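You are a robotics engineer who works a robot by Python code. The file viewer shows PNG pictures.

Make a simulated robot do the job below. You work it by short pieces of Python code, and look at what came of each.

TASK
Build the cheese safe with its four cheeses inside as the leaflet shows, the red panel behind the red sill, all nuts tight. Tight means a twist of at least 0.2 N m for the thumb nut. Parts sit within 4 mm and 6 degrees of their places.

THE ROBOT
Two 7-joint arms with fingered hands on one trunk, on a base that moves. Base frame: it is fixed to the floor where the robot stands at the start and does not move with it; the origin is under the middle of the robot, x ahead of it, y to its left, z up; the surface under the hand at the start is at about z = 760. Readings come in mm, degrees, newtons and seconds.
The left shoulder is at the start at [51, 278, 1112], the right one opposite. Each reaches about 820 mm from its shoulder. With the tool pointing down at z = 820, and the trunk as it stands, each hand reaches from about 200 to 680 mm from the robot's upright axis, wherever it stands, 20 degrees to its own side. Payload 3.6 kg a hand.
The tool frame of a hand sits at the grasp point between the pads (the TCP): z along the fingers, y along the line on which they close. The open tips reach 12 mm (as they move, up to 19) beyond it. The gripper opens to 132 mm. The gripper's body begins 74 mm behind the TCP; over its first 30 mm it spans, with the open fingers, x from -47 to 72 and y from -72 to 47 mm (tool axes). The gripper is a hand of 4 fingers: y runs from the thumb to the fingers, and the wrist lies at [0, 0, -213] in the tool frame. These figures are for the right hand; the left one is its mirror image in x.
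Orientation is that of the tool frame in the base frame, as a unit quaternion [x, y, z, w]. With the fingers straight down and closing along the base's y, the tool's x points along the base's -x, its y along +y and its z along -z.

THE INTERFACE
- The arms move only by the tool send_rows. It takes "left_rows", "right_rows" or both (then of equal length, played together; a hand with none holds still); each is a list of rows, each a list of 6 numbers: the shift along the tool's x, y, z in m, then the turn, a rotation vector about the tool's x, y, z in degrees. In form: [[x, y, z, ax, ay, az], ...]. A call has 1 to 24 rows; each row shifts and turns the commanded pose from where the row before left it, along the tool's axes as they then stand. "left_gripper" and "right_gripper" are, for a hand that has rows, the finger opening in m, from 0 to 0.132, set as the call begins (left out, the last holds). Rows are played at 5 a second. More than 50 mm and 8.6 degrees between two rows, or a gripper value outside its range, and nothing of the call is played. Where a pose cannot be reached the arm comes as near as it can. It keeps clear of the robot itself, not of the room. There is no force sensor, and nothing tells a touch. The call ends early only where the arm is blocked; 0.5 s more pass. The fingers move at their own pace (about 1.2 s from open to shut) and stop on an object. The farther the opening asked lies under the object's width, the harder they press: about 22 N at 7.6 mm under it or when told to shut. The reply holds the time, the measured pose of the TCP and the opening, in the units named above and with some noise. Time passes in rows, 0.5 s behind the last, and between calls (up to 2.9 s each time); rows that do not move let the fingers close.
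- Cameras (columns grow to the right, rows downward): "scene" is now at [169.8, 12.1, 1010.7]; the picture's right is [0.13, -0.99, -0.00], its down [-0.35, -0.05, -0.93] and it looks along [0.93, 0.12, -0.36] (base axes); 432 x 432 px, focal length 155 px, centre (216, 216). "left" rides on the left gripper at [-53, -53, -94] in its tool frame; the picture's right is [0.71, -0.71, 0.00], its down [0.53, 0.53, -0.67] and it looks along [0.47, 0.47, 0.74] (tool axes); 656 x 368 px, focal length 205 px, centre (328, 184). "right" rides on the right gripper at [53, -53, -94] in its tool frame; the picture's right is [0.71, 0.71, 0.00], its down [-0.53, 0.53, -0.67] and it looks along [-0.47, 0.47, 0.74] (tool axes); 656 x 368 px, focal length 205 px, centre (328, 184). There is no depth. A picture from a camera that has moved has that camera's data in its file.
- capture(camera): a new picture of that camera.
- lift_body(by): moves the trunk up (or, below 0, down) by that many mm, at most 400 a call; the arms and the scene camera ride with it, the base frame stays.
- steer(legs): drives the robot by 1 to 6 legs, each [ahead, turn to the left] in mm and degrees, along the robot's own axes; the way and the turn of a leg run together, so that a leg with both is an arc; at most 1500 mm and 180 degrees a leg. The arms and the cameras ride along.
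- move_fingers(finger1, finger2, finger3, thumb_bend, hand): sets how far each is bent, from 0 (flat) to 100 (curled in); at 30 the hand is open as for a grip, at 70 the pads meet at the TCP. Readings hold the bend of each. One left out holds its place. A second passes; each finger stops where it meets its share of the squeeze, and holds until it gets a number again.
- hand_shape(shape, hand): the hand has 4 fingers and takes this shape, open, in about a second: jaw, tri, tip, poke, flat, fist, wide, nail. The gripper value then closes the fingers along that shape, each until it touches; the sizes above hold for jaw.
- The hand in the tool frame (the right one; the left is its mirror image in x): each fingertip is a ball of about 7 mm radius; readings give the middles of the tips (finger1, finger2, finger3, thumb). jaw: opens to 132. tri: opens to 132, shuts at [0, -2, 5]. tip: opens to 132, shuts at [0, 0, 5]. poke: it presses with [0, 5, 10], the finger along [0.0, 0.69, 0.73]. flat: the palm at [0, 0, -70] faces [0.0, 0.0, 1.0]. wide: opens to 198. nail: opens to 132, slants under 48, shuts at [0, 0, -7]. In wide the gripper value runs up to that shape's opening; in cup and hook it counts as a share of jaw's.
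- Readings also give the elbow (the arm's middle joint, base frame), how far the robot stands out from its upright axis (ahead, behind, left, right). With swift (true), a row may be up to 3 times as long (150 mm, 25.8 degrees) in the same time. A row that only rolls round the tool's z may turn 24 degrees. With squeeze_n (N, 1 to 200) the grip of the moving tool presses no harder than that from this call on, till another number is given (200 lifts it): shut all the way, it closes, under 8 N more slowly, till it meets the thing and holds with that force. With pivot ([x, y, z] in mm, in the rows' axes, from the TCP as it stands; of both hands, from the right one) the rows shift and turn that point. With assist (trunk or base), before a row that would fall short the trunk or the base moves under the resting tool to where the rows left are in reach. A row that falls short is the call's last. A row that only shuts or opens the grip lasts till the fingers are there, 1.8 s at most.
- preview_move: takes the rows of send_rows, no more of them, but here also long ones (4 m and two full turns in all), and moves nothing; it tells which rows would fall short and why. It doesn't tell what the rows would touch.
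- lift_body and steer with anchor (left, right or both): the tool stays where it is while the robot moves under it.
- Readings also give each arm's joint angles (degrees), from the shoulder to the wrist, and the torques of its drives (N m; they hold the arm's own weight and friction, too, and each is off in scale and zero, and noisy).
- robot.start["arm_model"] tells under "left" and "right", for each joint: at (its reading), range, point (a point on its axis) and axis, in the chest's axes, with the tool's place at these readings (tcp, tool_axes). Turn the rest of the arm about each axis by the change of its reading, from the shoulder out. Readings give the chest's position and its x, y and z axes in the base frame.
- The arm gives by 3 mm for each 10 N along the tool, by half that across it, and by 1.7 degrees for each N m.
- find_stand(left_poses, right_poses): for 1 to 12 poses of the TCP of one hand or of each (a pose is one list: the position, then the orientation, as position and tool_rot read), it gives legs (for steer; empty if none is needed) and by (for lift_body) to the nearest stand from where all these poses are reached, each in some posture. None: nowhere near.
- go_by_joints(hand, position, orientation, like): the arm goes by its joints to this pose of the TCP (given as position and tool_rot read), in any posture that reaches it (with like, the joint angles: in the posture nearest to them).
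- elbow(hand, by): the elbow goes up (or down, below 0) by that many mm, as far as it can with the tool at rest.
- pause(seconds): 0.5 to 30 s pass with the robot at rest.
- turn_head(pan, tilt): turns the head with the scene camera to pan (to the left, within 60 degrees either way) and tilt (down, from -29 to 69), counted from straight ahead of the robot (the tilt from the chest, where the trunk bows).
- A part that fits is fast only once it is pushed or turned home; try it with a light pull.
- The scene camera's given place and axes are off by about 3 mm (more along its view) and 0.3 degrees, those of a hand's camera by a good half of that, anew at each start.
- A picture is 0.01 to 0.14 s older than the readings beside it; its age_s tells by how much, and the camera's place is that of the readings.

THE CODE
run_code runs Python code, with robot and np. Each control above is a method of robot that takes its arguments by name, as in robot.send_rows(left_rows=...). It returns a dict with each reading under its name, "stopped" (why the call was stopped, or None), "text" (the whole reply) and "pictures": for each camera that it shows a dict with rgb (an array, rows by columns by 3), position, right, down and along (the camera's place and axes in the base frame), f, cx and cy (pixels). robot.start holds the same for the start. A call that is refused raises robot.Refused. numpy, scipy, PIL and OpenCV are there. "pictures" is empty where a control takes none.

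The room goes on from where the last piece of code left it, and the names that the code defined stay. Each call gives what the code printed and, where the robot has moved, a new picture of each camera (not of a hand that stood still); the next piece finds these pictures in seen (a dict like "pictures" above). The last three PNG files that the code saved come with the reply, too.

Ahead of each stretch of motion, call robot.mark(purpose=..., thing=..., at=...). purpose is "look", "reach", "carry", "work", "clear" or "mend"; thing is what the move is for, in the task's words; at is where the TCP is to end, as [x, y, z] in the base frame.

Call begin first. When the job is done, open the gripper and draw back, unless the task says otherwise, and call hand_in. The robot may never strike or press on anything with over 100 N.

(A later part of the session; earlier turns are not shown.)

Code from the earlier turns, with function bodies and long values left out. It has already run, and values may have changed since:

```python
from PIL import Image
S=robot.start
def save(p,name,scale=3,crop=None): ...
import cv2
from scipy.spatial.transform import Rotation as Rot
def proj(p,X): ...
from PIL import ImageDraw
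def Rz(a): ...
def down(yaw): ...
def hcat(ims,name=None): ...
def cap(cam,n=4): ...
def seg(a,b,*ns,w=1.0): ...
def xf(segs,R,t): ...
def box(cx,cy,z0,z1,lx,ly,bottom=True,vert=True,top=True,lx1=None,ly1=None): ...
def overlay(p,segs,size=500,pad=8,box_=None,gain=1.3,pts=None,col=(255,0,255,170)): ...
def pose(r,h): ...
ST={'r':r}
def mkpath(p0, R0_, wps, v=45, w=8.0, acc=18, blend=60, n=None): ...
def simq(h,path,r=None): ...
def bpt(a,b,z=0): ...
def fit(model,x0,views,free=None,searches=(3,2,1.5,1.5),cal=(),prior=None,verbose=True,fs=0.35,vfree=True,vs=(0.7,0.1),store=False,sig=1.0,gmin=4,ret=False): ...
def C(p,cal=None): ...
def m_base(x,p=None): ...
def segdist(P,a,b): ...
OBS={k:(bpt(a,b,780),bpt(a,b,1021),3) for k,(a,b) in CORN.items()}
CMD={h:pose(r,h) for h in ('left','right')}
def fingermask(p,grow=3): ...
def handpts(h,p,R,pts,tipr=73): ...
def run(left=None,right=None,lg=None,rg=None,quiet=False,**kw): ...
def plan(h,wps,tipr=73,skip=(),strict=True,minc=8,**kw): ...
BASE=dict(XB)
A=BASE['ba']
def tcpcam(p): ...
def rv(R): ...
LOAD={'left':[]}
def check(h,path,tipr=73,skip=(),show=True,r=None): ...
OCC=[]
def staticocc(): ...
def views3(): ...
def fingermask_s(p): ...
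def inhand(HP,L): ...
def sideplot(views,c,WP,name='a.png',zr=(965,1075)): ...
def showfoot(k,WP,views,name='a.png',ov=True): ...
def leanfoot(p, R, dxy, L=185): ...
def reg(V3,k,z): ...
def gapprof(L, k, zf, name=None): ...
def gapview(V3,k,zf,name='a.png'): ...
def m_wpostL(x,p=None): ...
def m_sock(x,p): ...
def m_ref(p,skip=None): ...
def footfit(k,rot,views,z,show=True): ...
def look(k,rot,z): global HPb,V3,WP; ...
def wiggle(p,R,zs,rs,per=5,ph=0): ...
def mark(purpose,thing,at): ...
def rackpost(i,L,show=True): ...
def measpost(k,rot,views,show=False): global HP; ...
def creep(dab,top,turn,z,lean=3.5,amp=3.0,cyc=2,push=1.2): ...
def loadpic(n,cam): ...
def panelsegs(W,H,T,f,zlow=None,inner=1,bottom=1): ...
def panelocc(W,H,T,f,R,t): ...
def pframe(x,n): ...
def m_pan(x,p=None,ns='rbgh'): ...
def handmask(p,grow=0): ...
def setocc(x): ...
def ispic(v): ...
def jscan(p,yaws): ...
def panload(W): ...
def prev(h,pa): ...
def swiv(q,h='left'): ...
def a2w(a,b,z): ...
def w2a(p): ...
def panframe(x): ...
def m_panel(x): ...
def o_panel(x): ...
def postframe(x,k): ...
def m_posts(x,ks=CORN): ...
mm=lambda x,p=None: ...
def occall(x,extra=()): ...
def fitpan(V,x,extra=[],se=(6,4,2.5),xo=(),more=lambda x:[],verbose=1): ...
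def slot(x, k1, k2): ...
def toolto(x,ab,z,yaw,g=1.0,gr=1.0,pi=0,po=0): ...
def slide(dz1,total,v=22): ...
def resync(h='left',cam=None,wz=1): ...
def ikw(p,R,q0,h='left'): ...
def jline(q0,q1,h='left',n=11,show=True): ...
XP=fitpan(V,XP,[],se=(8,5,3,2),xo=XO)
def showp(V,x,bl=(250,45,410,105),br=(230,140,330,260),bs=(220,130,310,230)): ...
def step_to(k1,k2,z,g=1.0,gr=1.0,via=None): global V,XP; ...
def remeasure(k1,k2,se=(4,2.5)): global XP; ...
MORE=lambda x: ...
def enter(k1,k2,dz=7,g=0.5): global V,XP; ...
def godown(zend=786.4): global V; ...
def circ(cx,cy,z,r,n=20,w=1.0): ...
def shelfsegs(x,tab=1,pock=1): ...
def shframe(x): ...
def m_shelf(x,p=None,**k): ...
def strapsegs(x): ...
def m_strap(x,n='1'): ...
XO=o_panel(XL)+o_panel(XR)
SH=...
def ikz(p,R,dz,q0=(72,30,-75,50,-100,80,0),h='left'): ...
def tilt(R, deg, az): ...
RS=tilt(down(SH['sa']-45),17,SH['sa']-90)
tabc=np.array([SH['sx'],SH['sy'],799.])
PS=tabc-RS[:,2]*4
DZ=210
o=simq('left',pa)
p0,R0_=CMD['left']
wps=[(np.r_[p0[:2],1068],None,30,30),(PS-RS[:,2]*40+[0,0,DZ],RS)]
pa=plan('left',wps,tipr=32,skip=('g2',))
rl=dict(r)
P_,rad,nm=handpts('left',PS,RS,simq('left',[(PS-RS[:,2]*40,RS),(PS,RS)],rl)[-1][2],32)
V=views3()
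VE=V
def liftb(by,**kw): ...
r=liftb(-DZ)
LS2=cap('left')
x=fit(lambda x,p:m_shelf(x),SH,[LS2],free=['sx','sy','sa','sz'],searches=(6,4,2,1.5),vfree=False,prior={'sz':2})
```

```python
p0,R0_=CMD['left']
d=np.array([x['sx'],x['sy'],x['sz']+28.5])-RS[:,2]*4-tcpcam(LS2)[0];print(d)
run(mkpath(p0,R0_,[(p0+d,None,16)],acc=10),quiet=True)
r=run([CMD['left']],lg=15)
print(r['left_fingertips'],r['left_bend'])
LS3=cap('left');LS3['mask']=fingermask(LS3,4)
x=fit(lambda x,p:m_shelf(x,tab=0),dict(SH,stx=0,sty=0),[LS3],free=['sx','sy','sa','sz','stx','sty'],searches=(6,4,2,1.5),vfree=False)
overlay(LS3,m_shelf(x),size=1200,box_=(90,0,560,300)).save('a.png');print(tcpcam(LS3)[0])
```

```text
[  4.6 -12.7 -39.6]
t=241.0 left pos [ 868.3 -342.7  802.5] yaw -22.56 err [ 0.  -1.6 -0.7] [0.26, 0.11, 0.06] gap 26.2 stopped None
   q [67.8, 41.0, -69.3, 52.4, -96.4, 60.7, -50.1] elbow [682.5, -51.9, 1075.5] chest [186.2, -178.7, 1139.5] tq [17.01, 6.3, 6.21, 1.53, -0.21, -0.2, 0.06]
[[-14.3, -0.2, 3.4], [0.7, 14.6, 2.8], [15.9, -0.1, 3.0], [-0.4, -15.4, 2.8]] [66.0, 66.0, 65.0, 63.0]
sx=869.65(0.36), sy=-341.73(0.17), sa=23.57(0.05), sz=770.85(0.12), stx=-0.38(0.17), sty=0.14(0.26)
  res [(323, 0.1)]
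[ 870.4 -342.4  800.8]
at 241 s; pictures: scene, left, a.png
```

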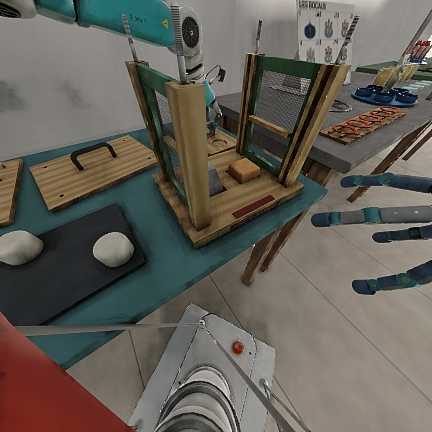

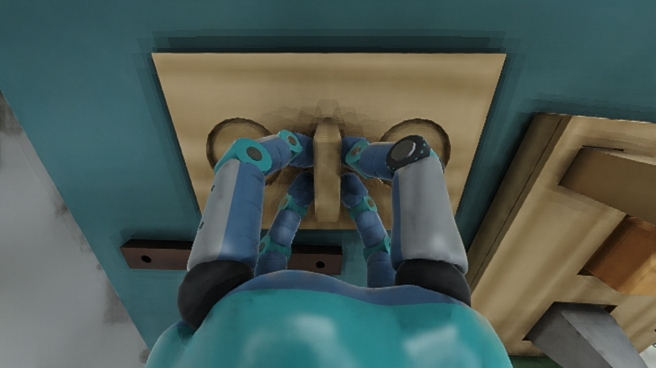

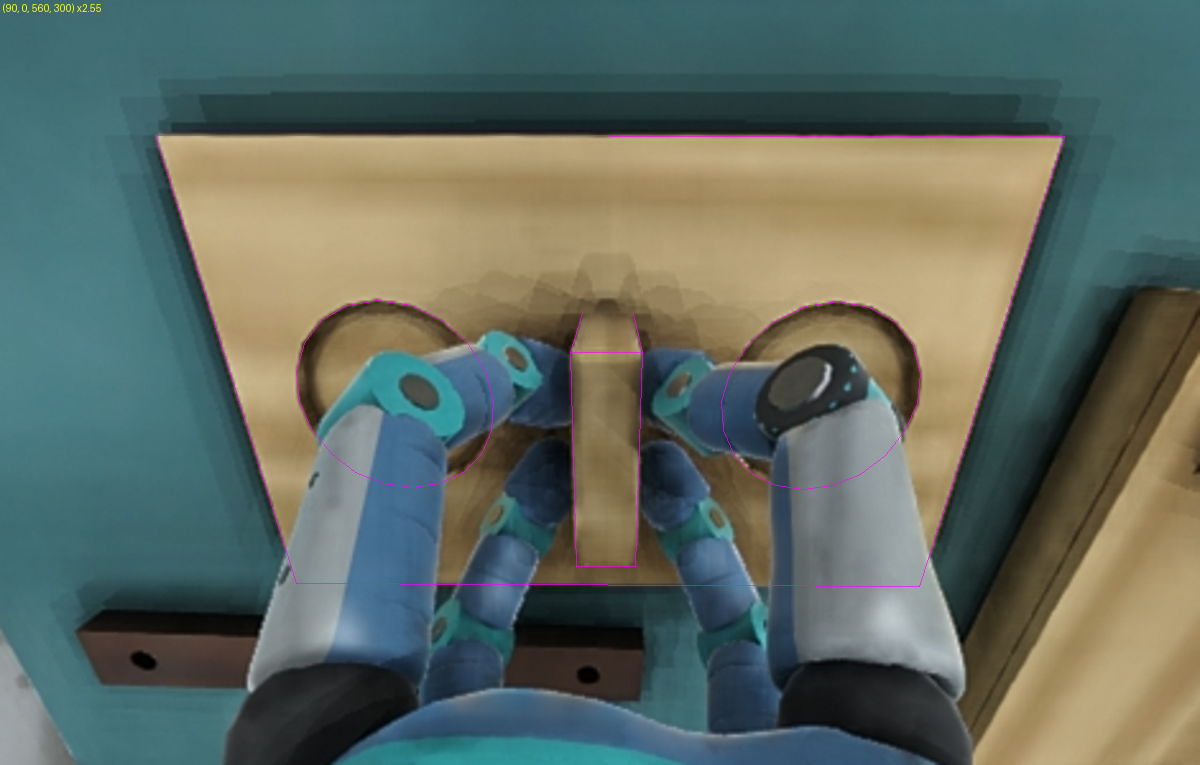

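```python
p0,R0_=CMD['left'];TS=bpt(0,0,997+9+31.5)
mark('carry','shelf',TS)
run(mkpath(p0,R0_,[(p0+[0,0,20],None,10)],acc=8),quiet=True)
LS4=cap('left');LS4['mask']=fingermask(LS4,4)
x=fit(lambda x,p:m_shelf(x,tab=0),dict(x,sz=x['sz']+20),[LS4],free=['sx','sy','sa','sz','stx','sty'],searches=(6,4,2,1.5),vfree=False)
assert abs(x['stx'])<3 and abs(x['sty'])<3 and x['sz']>785
r=liftb(DZ)
p0,R0_=CMD['left'];dy=A+90-SH['sa']
RS2=Rz(dy)@RS
LOAD['left']=[tuple(RS.T@(Rz(SH['sa'])@[i*98,j*58,-36]))+(6,) for i in (-1,-.5,0,.5,1) for j in (-1,-.5,0,.5,1)]
wps=[(np.r_[p0[:2]-[25,0],1092],(Rz(dy*.15)@RS,dy*.15),None,35),(np.r_[TS[:2],1092],(RS2,dy*.85),None,15),(TS,None,20)]
pa=plan('left',wps,tipr=20,v=40,acc=13)
r=run(pa)
V=views3()
for p,n in zip(V,'LPR'): save(p,n+'.png',2)
```

```text
sx=868.83(0.32), sy=-339.71(0.15), sa=23.35(0.05), sz=792.96(0.13), stx=-0.81(0.17), sty=0.76(0.24)
  res [(328, 0.12)]
None [] chest [181.8, -175.3, 1347.1] [0.0017, -0.0012, 1.0] 245.6
left [ 868.8 -340.7 1030.2] moved [  0.7   0.  207.4] rot err [0.3 0.1 0.1] [68.7, 41.1, -70.8, 51.7, -94.0, 61.9, -50.8]
right [ 392.9 -458.7 1043.3] moved [  1.1  -0.6 208.3] rot err [-0.1  0.1  0.3] [46.0, 54.4, -67.2, 130.8, 52.3, -54.2, -29.4]
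left 16 rows; ik err 0.2 end q [  71.    33.   -78.8  102.5 -115.7   95.4   95.5] elbow [ 665.2  -93.9 1287.6] near {'BR': (16, 'load', 15), 'BL': (16, 'load', 14), 'FR': (16, 'load', 14), 'FL': (16, 'load', 14), 'g1': (17, 'load', 15), 'postFL': (20, 'load', 15), 'postBL': (20, 'load', 15), 'postBR': (20, 'load', 15), 'postFR': (20, 'load', 15), 'g2': (17, 'load', 15)}
t=249.3 left pos [ 599.  -332.1 1037.7] yaw 62.58 err [-0.6 -1.   0.2] [0.1, -0.08, 0.08] gap 25.8 stopped None
   q [70.5, 32.9, -77.8, 102.7, -116.2, 96.4, 95.5] elbow [662.6, -92.2, 1284.8] chest [181.3, -175.2, 1347.2] tq [13.82, 3.43, 7.29, 2.24, -0.37, 0.25, 0.01]
at 249 s; pictures: scene, right, left, L.png, P.png, R.png
```

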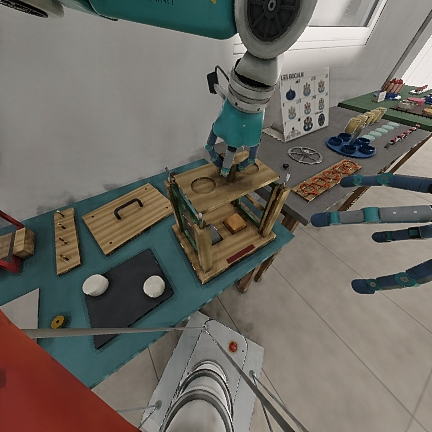

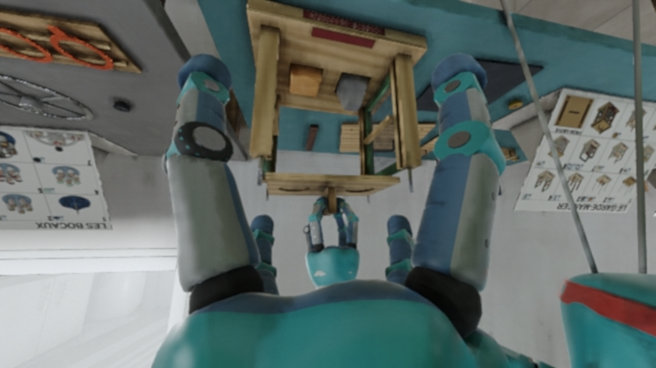

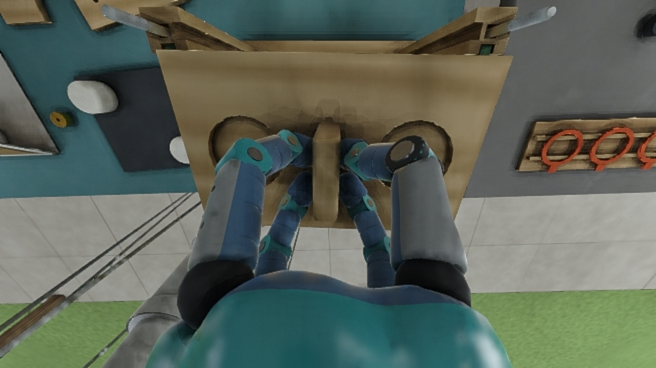

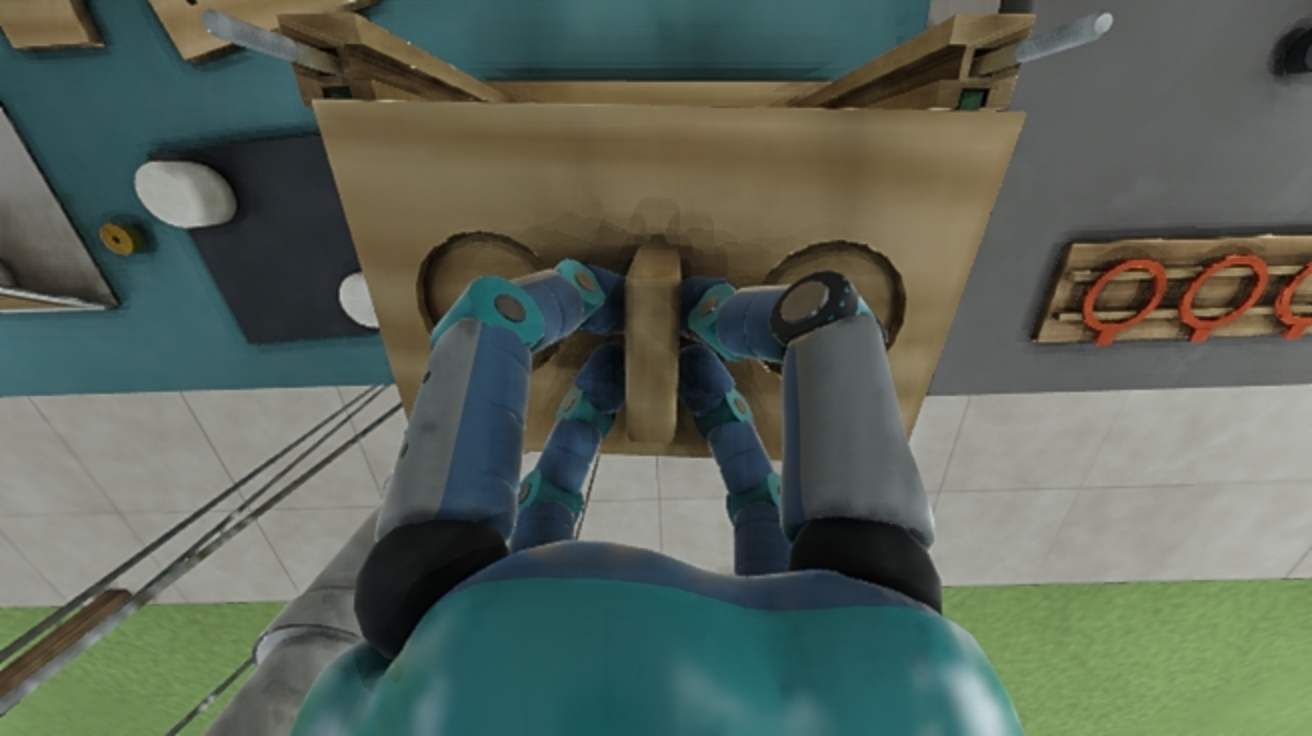

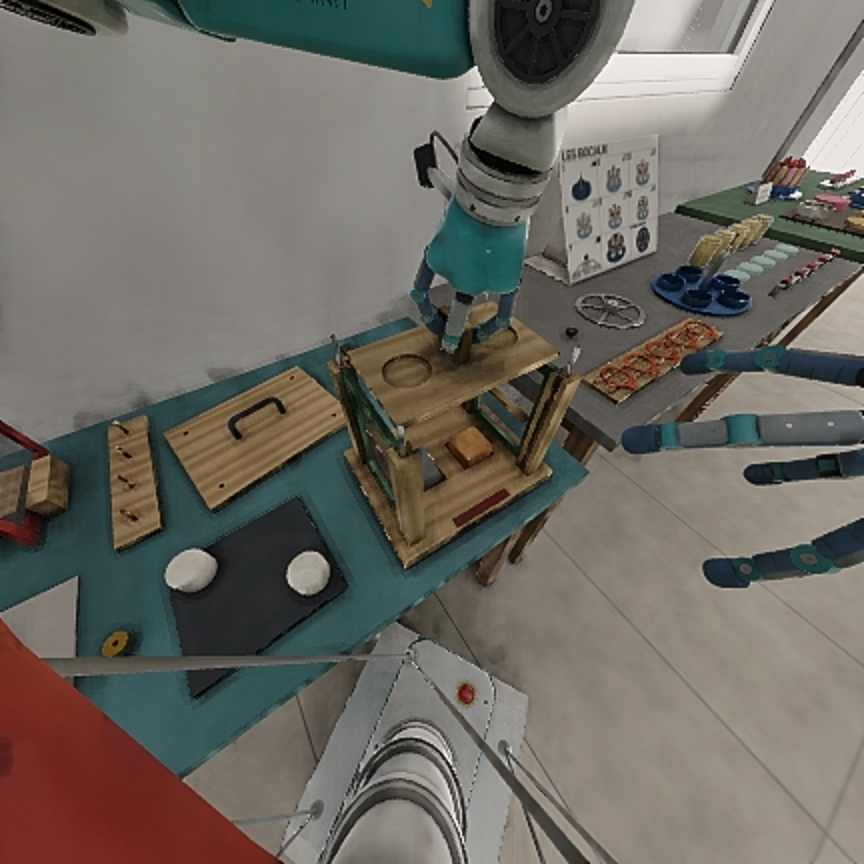

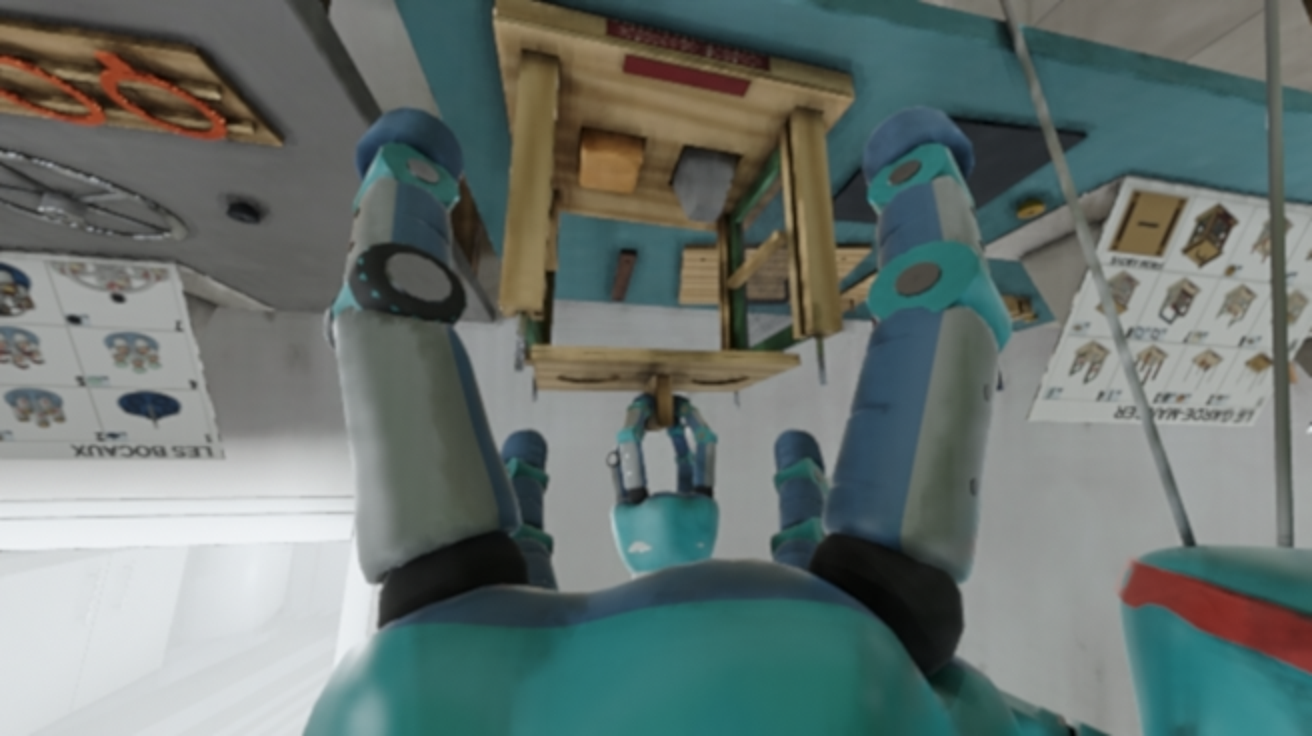

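```python
SK=['sx','sy','sa','sz','stx','sty']
def o_shelf(x):
    R,t_=shframe(x);return [(R,t_-R[:,2]*x['st']/2,(x['sL']/2-.3,x['sW']/2-.3,x['st']/2-.2)),(R,t_+R[:,2]*22,(6,23,21.5))]
def m_shelf2(x):
    s=box(0,0,-x['st'],0,x['sL'],x['sW'],bottom=True,vert=True)+box(0,0,0,x['th'],x['tt'],x['tw'],bottom=False)+circ(x['sp'],0,0,x['sr'],w=.7)+circ(-x['sp'],0,0,x['sr'],w=.7)
    return xf(s,*shframe(x))
def fitshelf(V,x,se=(8,5,3,2),extra=[]):
    for v in V:v['vs']=(1.5,0.15)
    def oc(x):OCC[:]=[(R_,c,(12.5,12.5,h[2])) if h[2]==100 else (R_,c,h) for R_,c,h in staticocc()]+XO+o_shelf(x)
    oc(x);fit(lambda y,p:m_base(BASE)+m_posts(XP),{},V,free=[],searches=(4,2.5,1.5),store=True,verbose=0)
    x=fit(lambda y,p:m_shelf2(y),x,V,free=SK,searches=se,vfree=False,verbose=0);oc(x)
    x=fit(lambda y,p:m_base(BASE)+m_posts(XP)+m_shelf2(y),x,V,free=SK+extra,searches=(2.5,2,1.5),store=True,prior={'st':1.5,'sL':1,'sW':1})
    R,t_=shframe(x);print('in safe frame',np.round(w2a(t_),2),'yaw',round(x['sa']-A-90,2),'tilt about a,b',np.round(Rz(-A)@[x['stx'],x['sty'],0],2)[:2])
    return x
SX=dict(SH,sx=BASE['bx'],sy=BASE['by'],sz=1006,sa=A+90,stx=-1.5,sty=-0.5)
SX=fitshelf(V,SX,extra=['st','sL','sW'])
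def shows(V,x):
    m=m_shelf2(x)+m_posts(XP)
    overlay(V[0],m,size=1200,box_=(90,0,570,250)).save('a.png')
    hcat([overlay(V[2],m,size=700,box_=(240,60,430,230)),overlay(V[1],m,size=700,box_=(150,130,310,290))],'c.png')
shows(V,SX)
```

```text
sx=600.11(0.13), sy=-331.36(0.17), sa=107.88(0.05), sz=1006.98(0.20), stx=-1.36(0.09), sty=-2.22(0.13), st=9.47(0.31), sL=209.15(0.36), sW=127.83(0.23)
  res [(1135, 0.26), (925, 0.17), (1922, 0.28)]
in safe frame [   0.4   -0.4 1007. ] yaw -0.93 tilt about a,b [-2.  -1.7]
at 249 s; pictures: a.png, c.png
```

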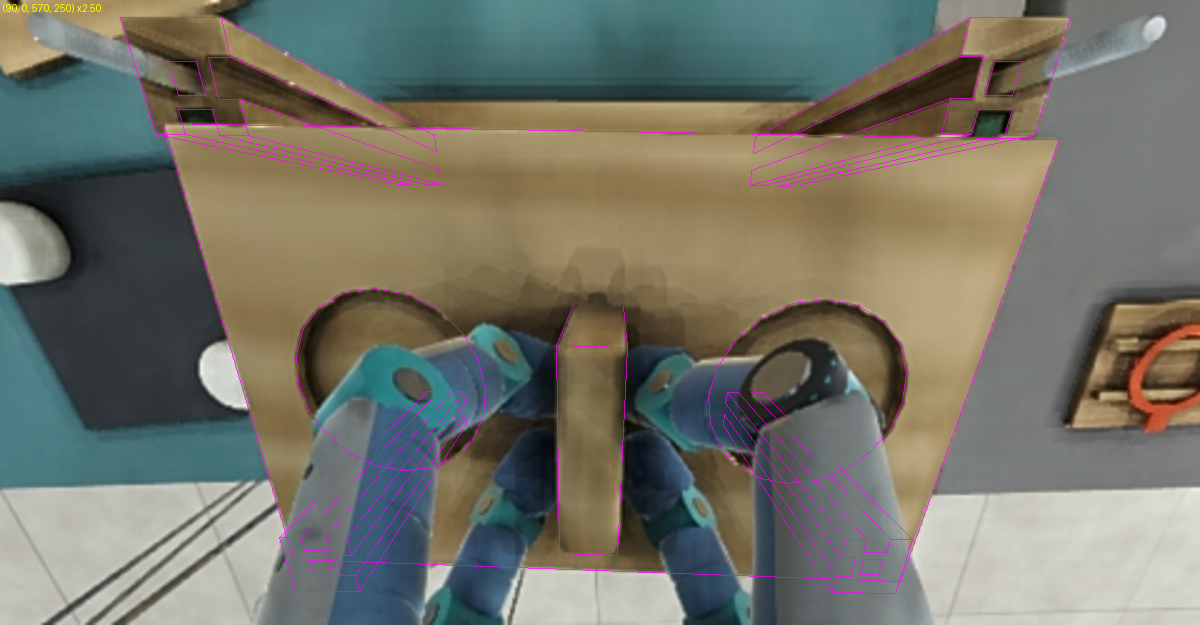

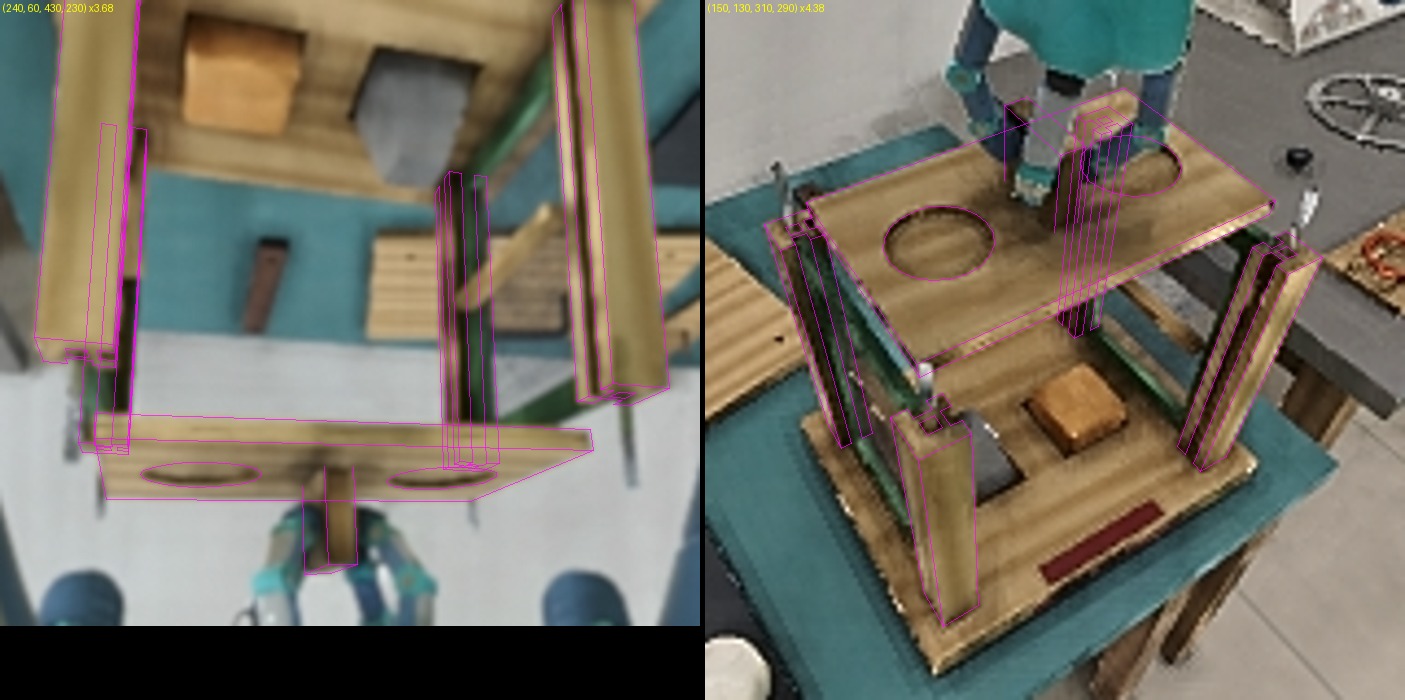

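```python
def shelfto(x,ab,z,g=1,gr=1):
    R,t_=shframe(x);tt=bpt(ab[0],ab[1],z);t2=np.r_[t_[:2]+g*(tt[:2]-t_[:2]),z]
    dR=Rot.from_rotvec(gr*Rot.from_matrix(Rz(A+90+0.2)@R.T).as_rotvec()).as_matrix();pc,Rc=CMD['left'];return t2+dR@(pc-t_),dR@Rc
pA,RA=shelfto(SX,(0.55,-0.2),994.5)
run(mkpath(*CMD['left'],[(pA,RA,5)],acc=5,n=3))
V=views3();SX.update(sz=994.5,sa=A+90.2,stx=0,sty=0);SX=fitshelf(V,SX,se=(4,2.5));shows(V,SX)
```

```text
t=250.6 left pos [ 600.3 -330.4 1027.9] yaw 63.50 err [-0.6  1.1  2.9] [-0.17, -0.11, -0.14] gap 25.8 stopped None
   q [69.5, 32.3, -77.6, 100.2, -114.8, 95.5, 94.1] elbow [660.7, -92.3, 1277.5] chest [181.4, -175.1, 1347.1] tq [14.04, 3.01, 7.17, 2.23, -0.39, 0.31, 0.02]
sx=599.14(0.09), sy=-330.57(0.15), sa=108.88(0.05), sz=996.53(0.13), stx=-0.35(0.08), sty=0.03(0.10)
  res [(1248, 0.28), (931, 0.2), (1909, 0.27)]
in safe frame [ -0.3   0.7 996.5] yaw 0.07 tilt about a,b [-0.3  0.1]
at 251 s; pictures: scene, left, a.png, c.png
```

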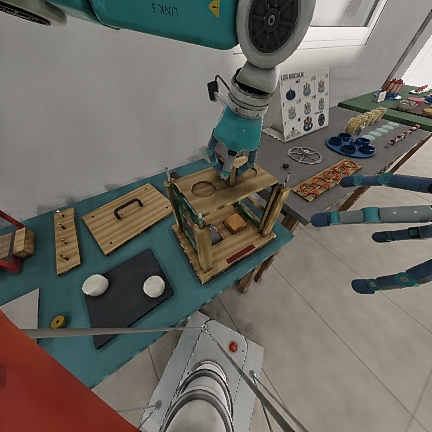

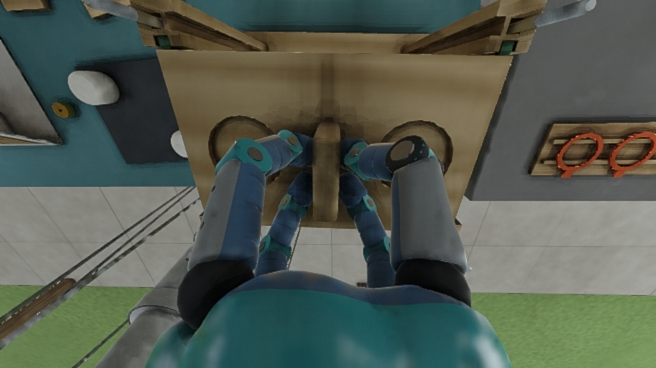

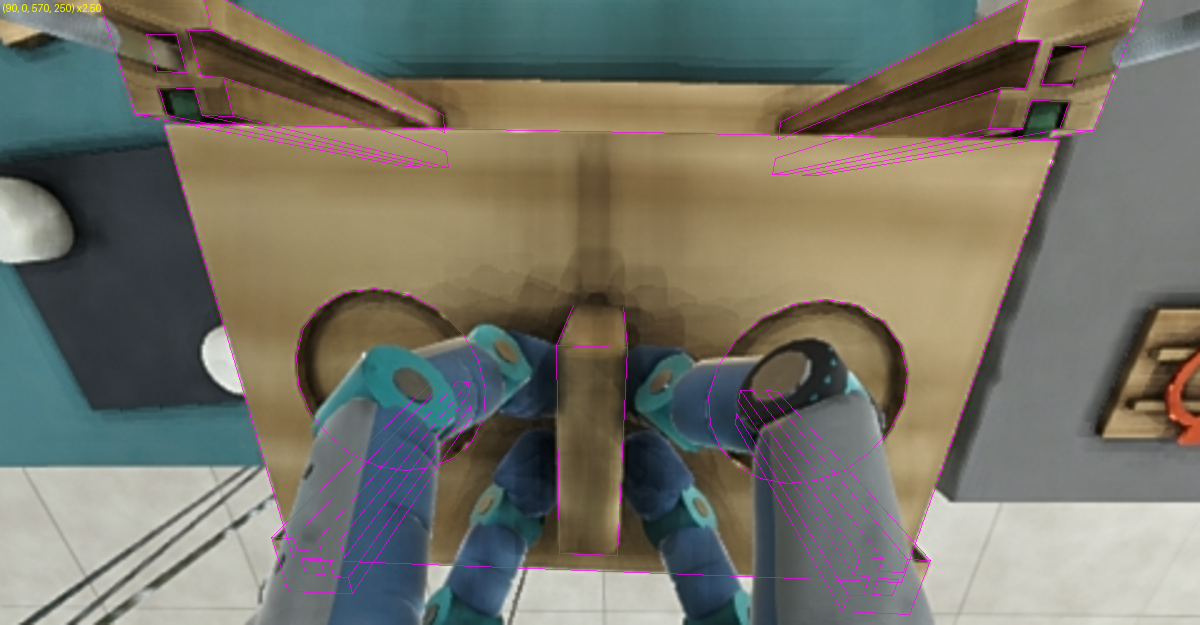

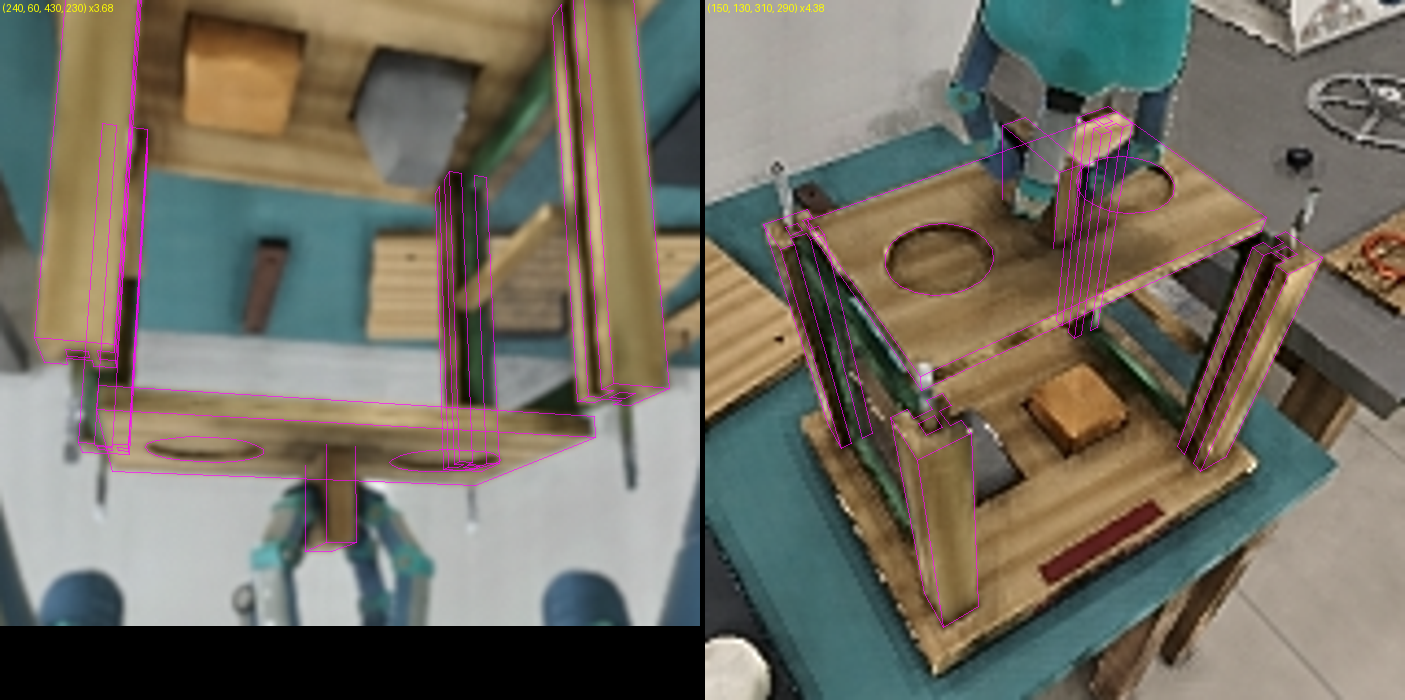

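```python
pA,RA=shelfto(SX,(0.55,-0.2),993,g=0.8,gr=0.5)
run([(pA-[0,0,d],RA) for d in (0,2.5,5.5,9)])
V=views3();SX.update(sz=984);SX=fitshelf(V,SX,se=(5,3,2));shows(V,SX)
```

```text
t=251.9 left pos [ 600.9 -330.9 1014.8] yaw 63.54 err [-0.9  1.1  2.3] [0.22, -0.16, -0.08] gap 25.8 stopped None
   q [68.7, 31.4, -78.6, 98.2, -115.8, 94.6, 93.4] elbow [658.7, -95.4, 1271.8] chest [181.3, -175.2, 1347.1] tq [14.44, 2.82, 7.38, 2.44, -0.35, 0.33, 0.07]
sx=600.96(0.08), sy=-331.04(0.15), sa=108.90(0.05), sz=983.20(0.12), stx=0.31(0.09), sty=0.03(0.10)
  res [(1318, 0.28), (924, 0.19), (1854, 0.28)]
in safe frame [  1.3  -0.4 983.2] yaw 0.09 tilt about a,b [ 0.3 -0.1]
at 252 s; pictures: scene, left, a.png, c.png
```

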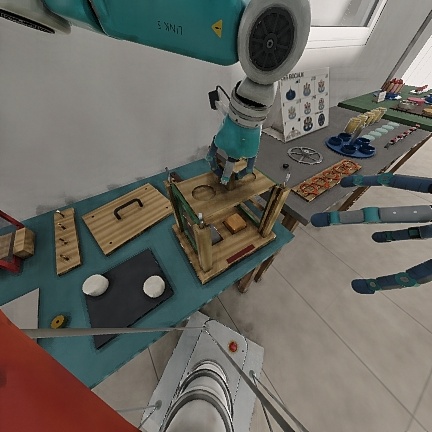

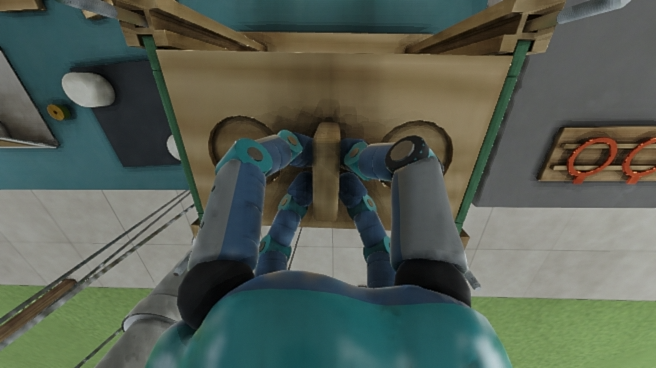

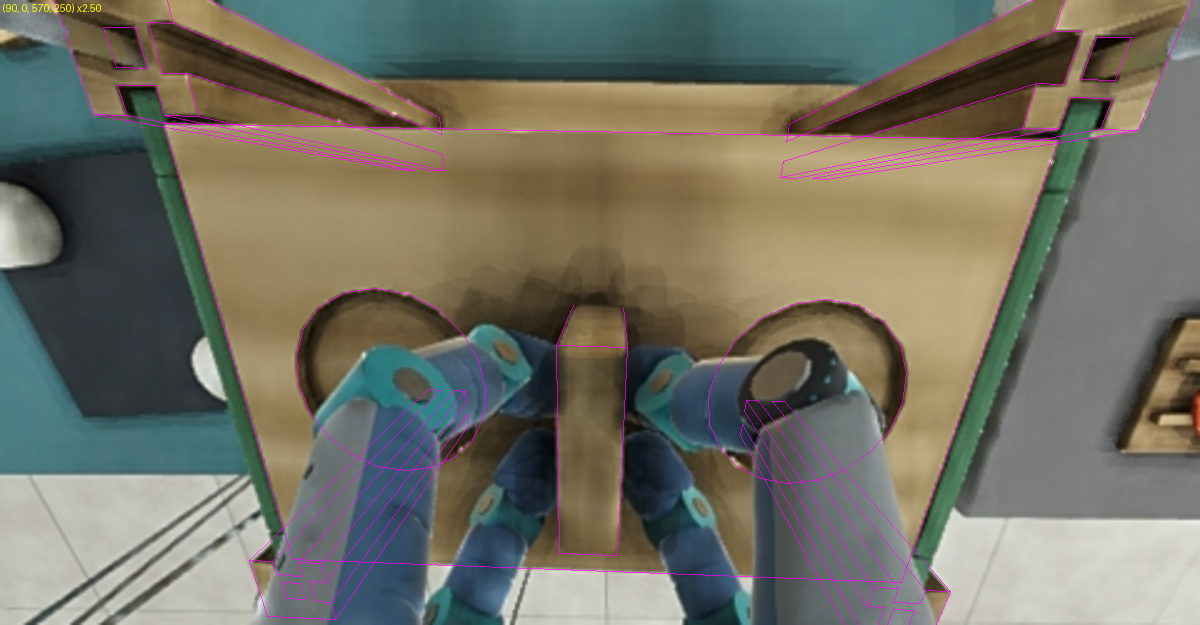

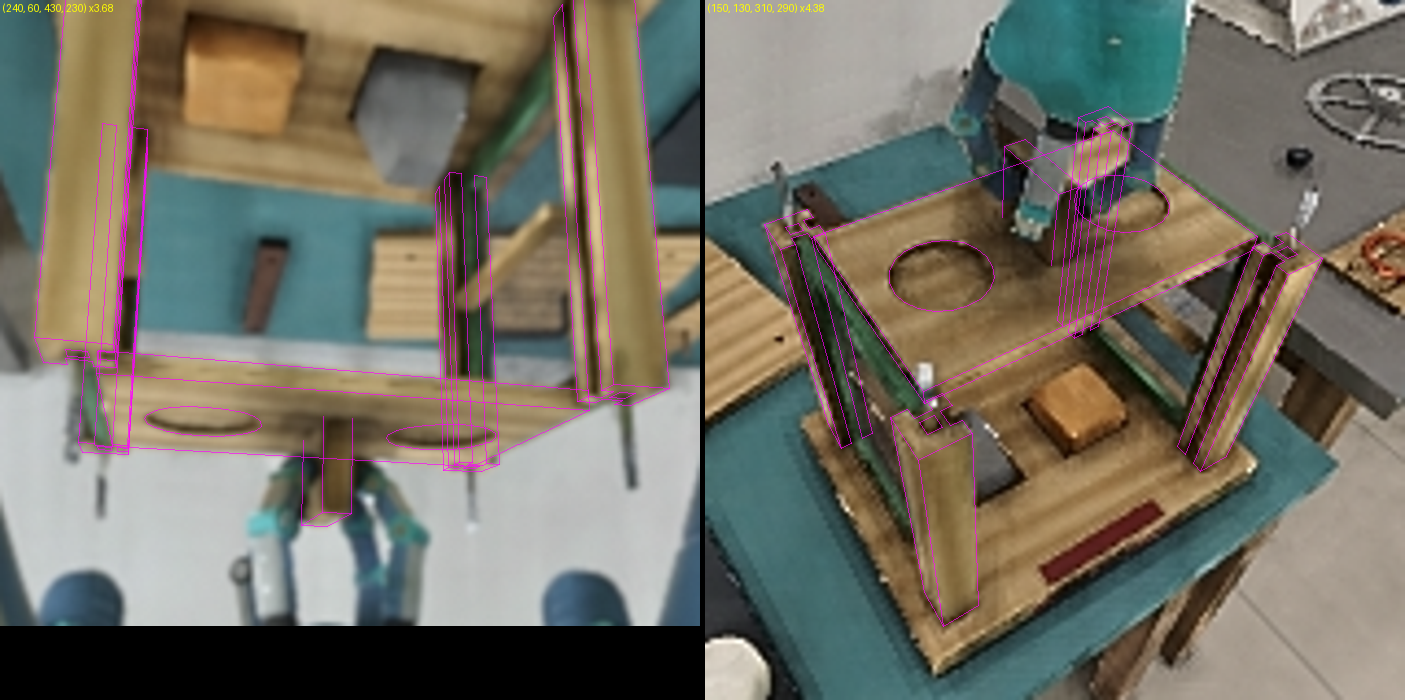

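```python
pA,RA=shelfto(SX,(0.3,-0.1),895.5,g=0.8,gr=0.0)
LOAD['left']=[]
pa=plan('left',[(pA+[0,0,12],RA,20,0),(pA,RA,5)],tipr=20,acc=7)
mark('carry','shelf',pA)
run(pa)
V=views3();SX.update(sz=895.5);SX=fitshelf(V,SX,se=(5,3,2));shows(V,SX)
```

```text
left 9 rows; ik err 0.1 end q [  61.9   26.   -84.2   87.1 -123.3   85.4   90.8] elbow [ 638.2  -99.9 1225.8] near {}
t=255.0 left pos [ 600.  -332.1  928.7] yaw 63.53 err [-1.  -0.   3.9] [0.03, -0.28, -0.11] gap 25.3 stopped None
   q [62.2, 26.3, -84.0, 88.2, -123.3, 86.2, 91.3] elbow [638.0, -98.3, 1228.9] chest [182.5, -175.1, 1346.7] tq [12.41, 3.55, 5.9, 2.04, -0.32, 0.35, 0.04]
sx=600.05(0.06), sy=-331.10(0.09), sa=108.85(0.04), sz=896.95(0.11), stx=0.13(0.07), sty=-0.24(0.11)
  res [(1543, 0.33), (869, 0.2), (1715, 0.27)]
in safe frame [  0.4  -0.1 897. ] yaw 0.04 tilt about a,b [ 0.1 -0.3]
at 255 s; pictures: scene, left, a.png, c.png
```

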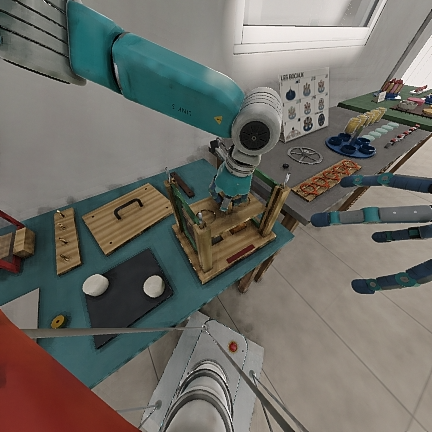

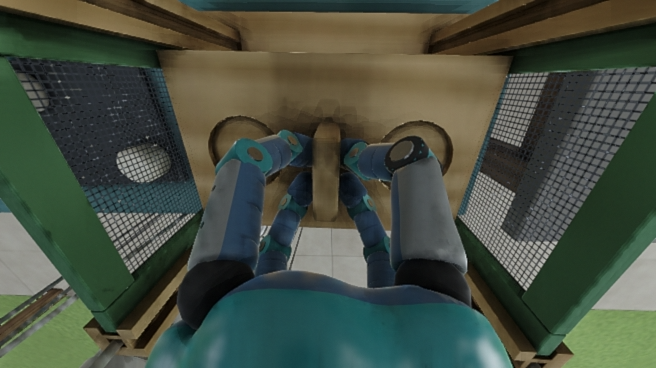

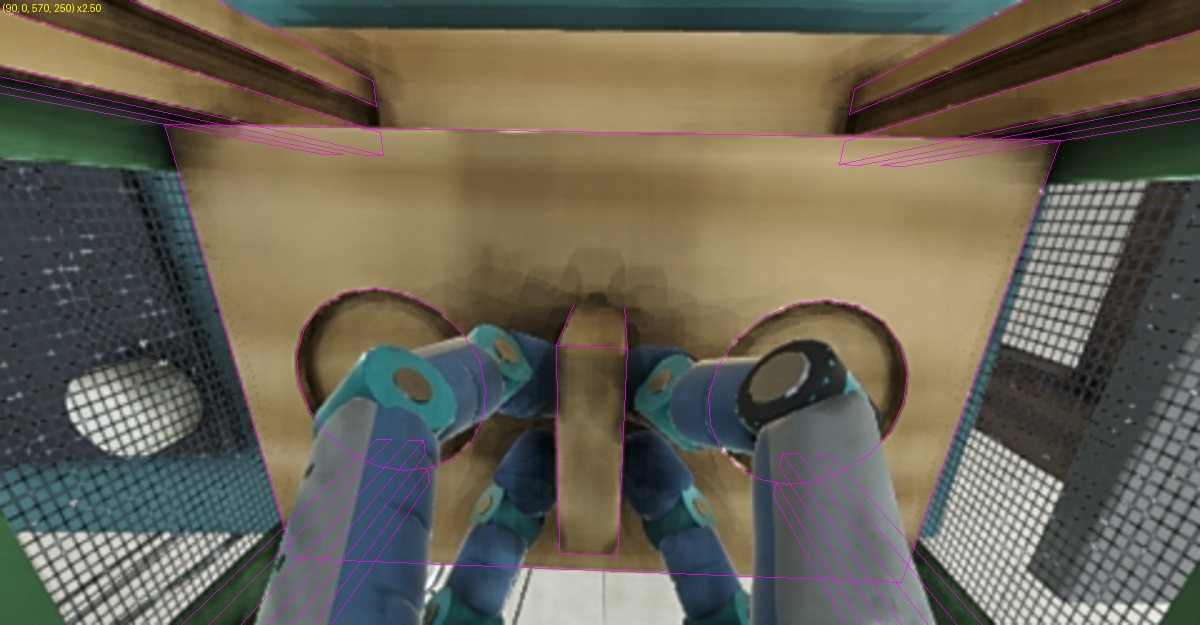

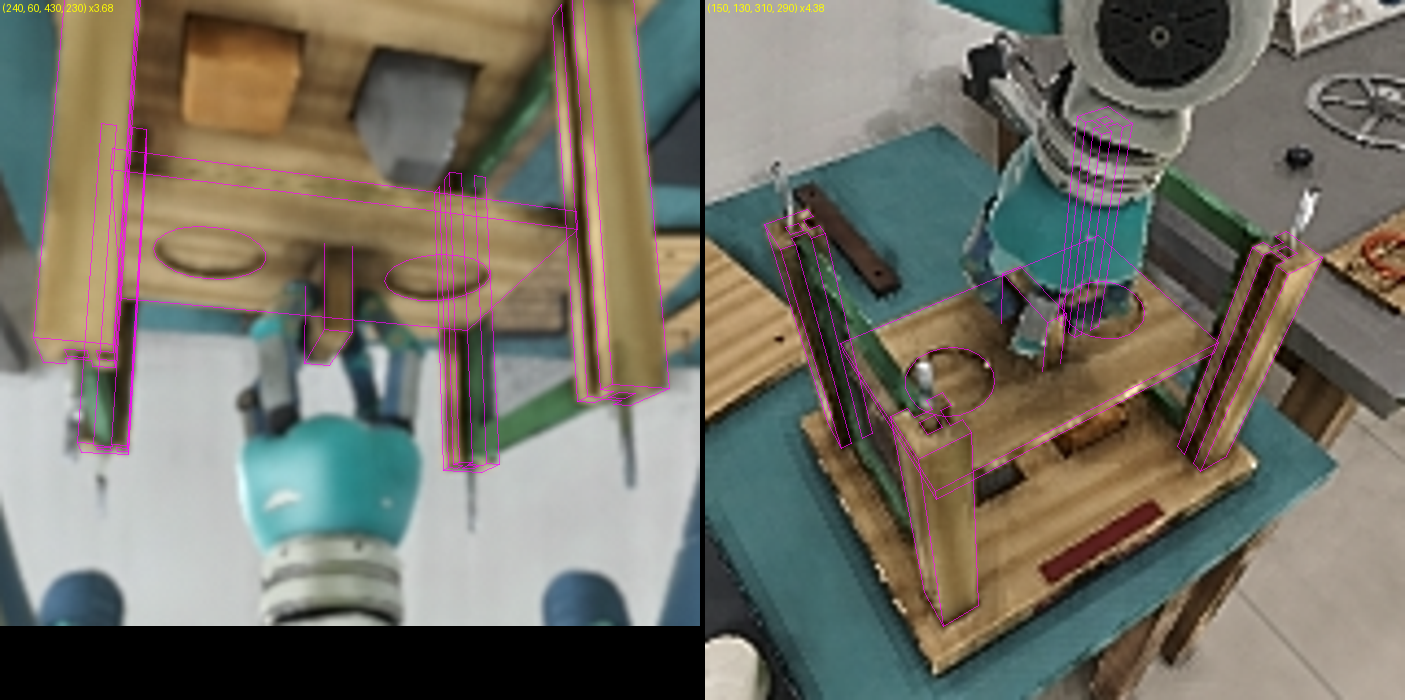

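```python
def planeview(p,o,ex,ey,xr,yr,s=5,g=10,gain=1.5):
    pc=C(p);xs=xr[0]+(np.arange(int((xr[1]-xr[0])*s))+.5)/s;ys=yr[1]-(np.arange(int((yr[1]-yr[0])*s))+.5)/s
    X=o+xs[None,:,None]*ex+ys[:,None,None]*ey;uv=proj(pc,X)-.5
    im=Image.fromarray(np.clip(cv2.remap(np.asarray(p['rgb'],np.float32),uv[...,0].astype(np.float32),uv[...,1].astype(np.float32),cv2.INTER_CUBIC)*gain,0,255).astype(np.uint8));d=ImageDraw.Draw(im,'RGBA')
    for x in np.arange(np.ceil(xr[0]/g)*g,xr[1],g):d.line([((x-xr[0])*s,0),((x-xr[0])*s,im.size[1])],fill=(255,255,0,60));d.text(((x-xr[0])*s+1,1),str(int(x)),fill=(255,255,0,255))
    for y in np.arange(np.ceil(yr[0]/g)*g,yr[1],g):d.line([(0,(yr[1]-y)*s),(im.size[0],(yr[1]-y)*s)],fill=(255,255,0,60));d.text((1,(yr[1]-y)*s),str(int(y)),fill=(255,255,0,255))
    return im
def handsegs(p,R,prof=((38,-85),(61,-43),(40,-14),(16,4))):
    s=[]
    for d in ((1,0),(0,1),(-1,0),(0,-1)):
        P=[p+R@[d[0]*r,d[1]*r,z] for r,z in prof];s+=[seg(P[i],P[i+1]) for i in range(len(P)-1)]
    return s
pt,Rt=tcpcam(V[0])
hcat([overlay(V[2],handsegs(pt,Rt),size=700,box_=(285,120,375,210)),overlay(V[1],handsegs(pt,Rt),size=700,box_=(200,150,270,220))],'a.png')
pt2,Rt2=tcpcam(VE[0])
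overlay(VE[1],handsegs(pt2,Rt2,((38,-85),(61,-43),(48,-14),(32,5))),size=800,box_=(165,50,235,135)).save('b.png')
overlay(VE[0],handsegs(pt2,Rt2,((38,-85),(61,-43),(48,-14),(32,5))),size=1200,box_=(130,80,530,368)).save('c.png')
```

```text
at 255 s; pictures: a.png, b.png, c.png
```

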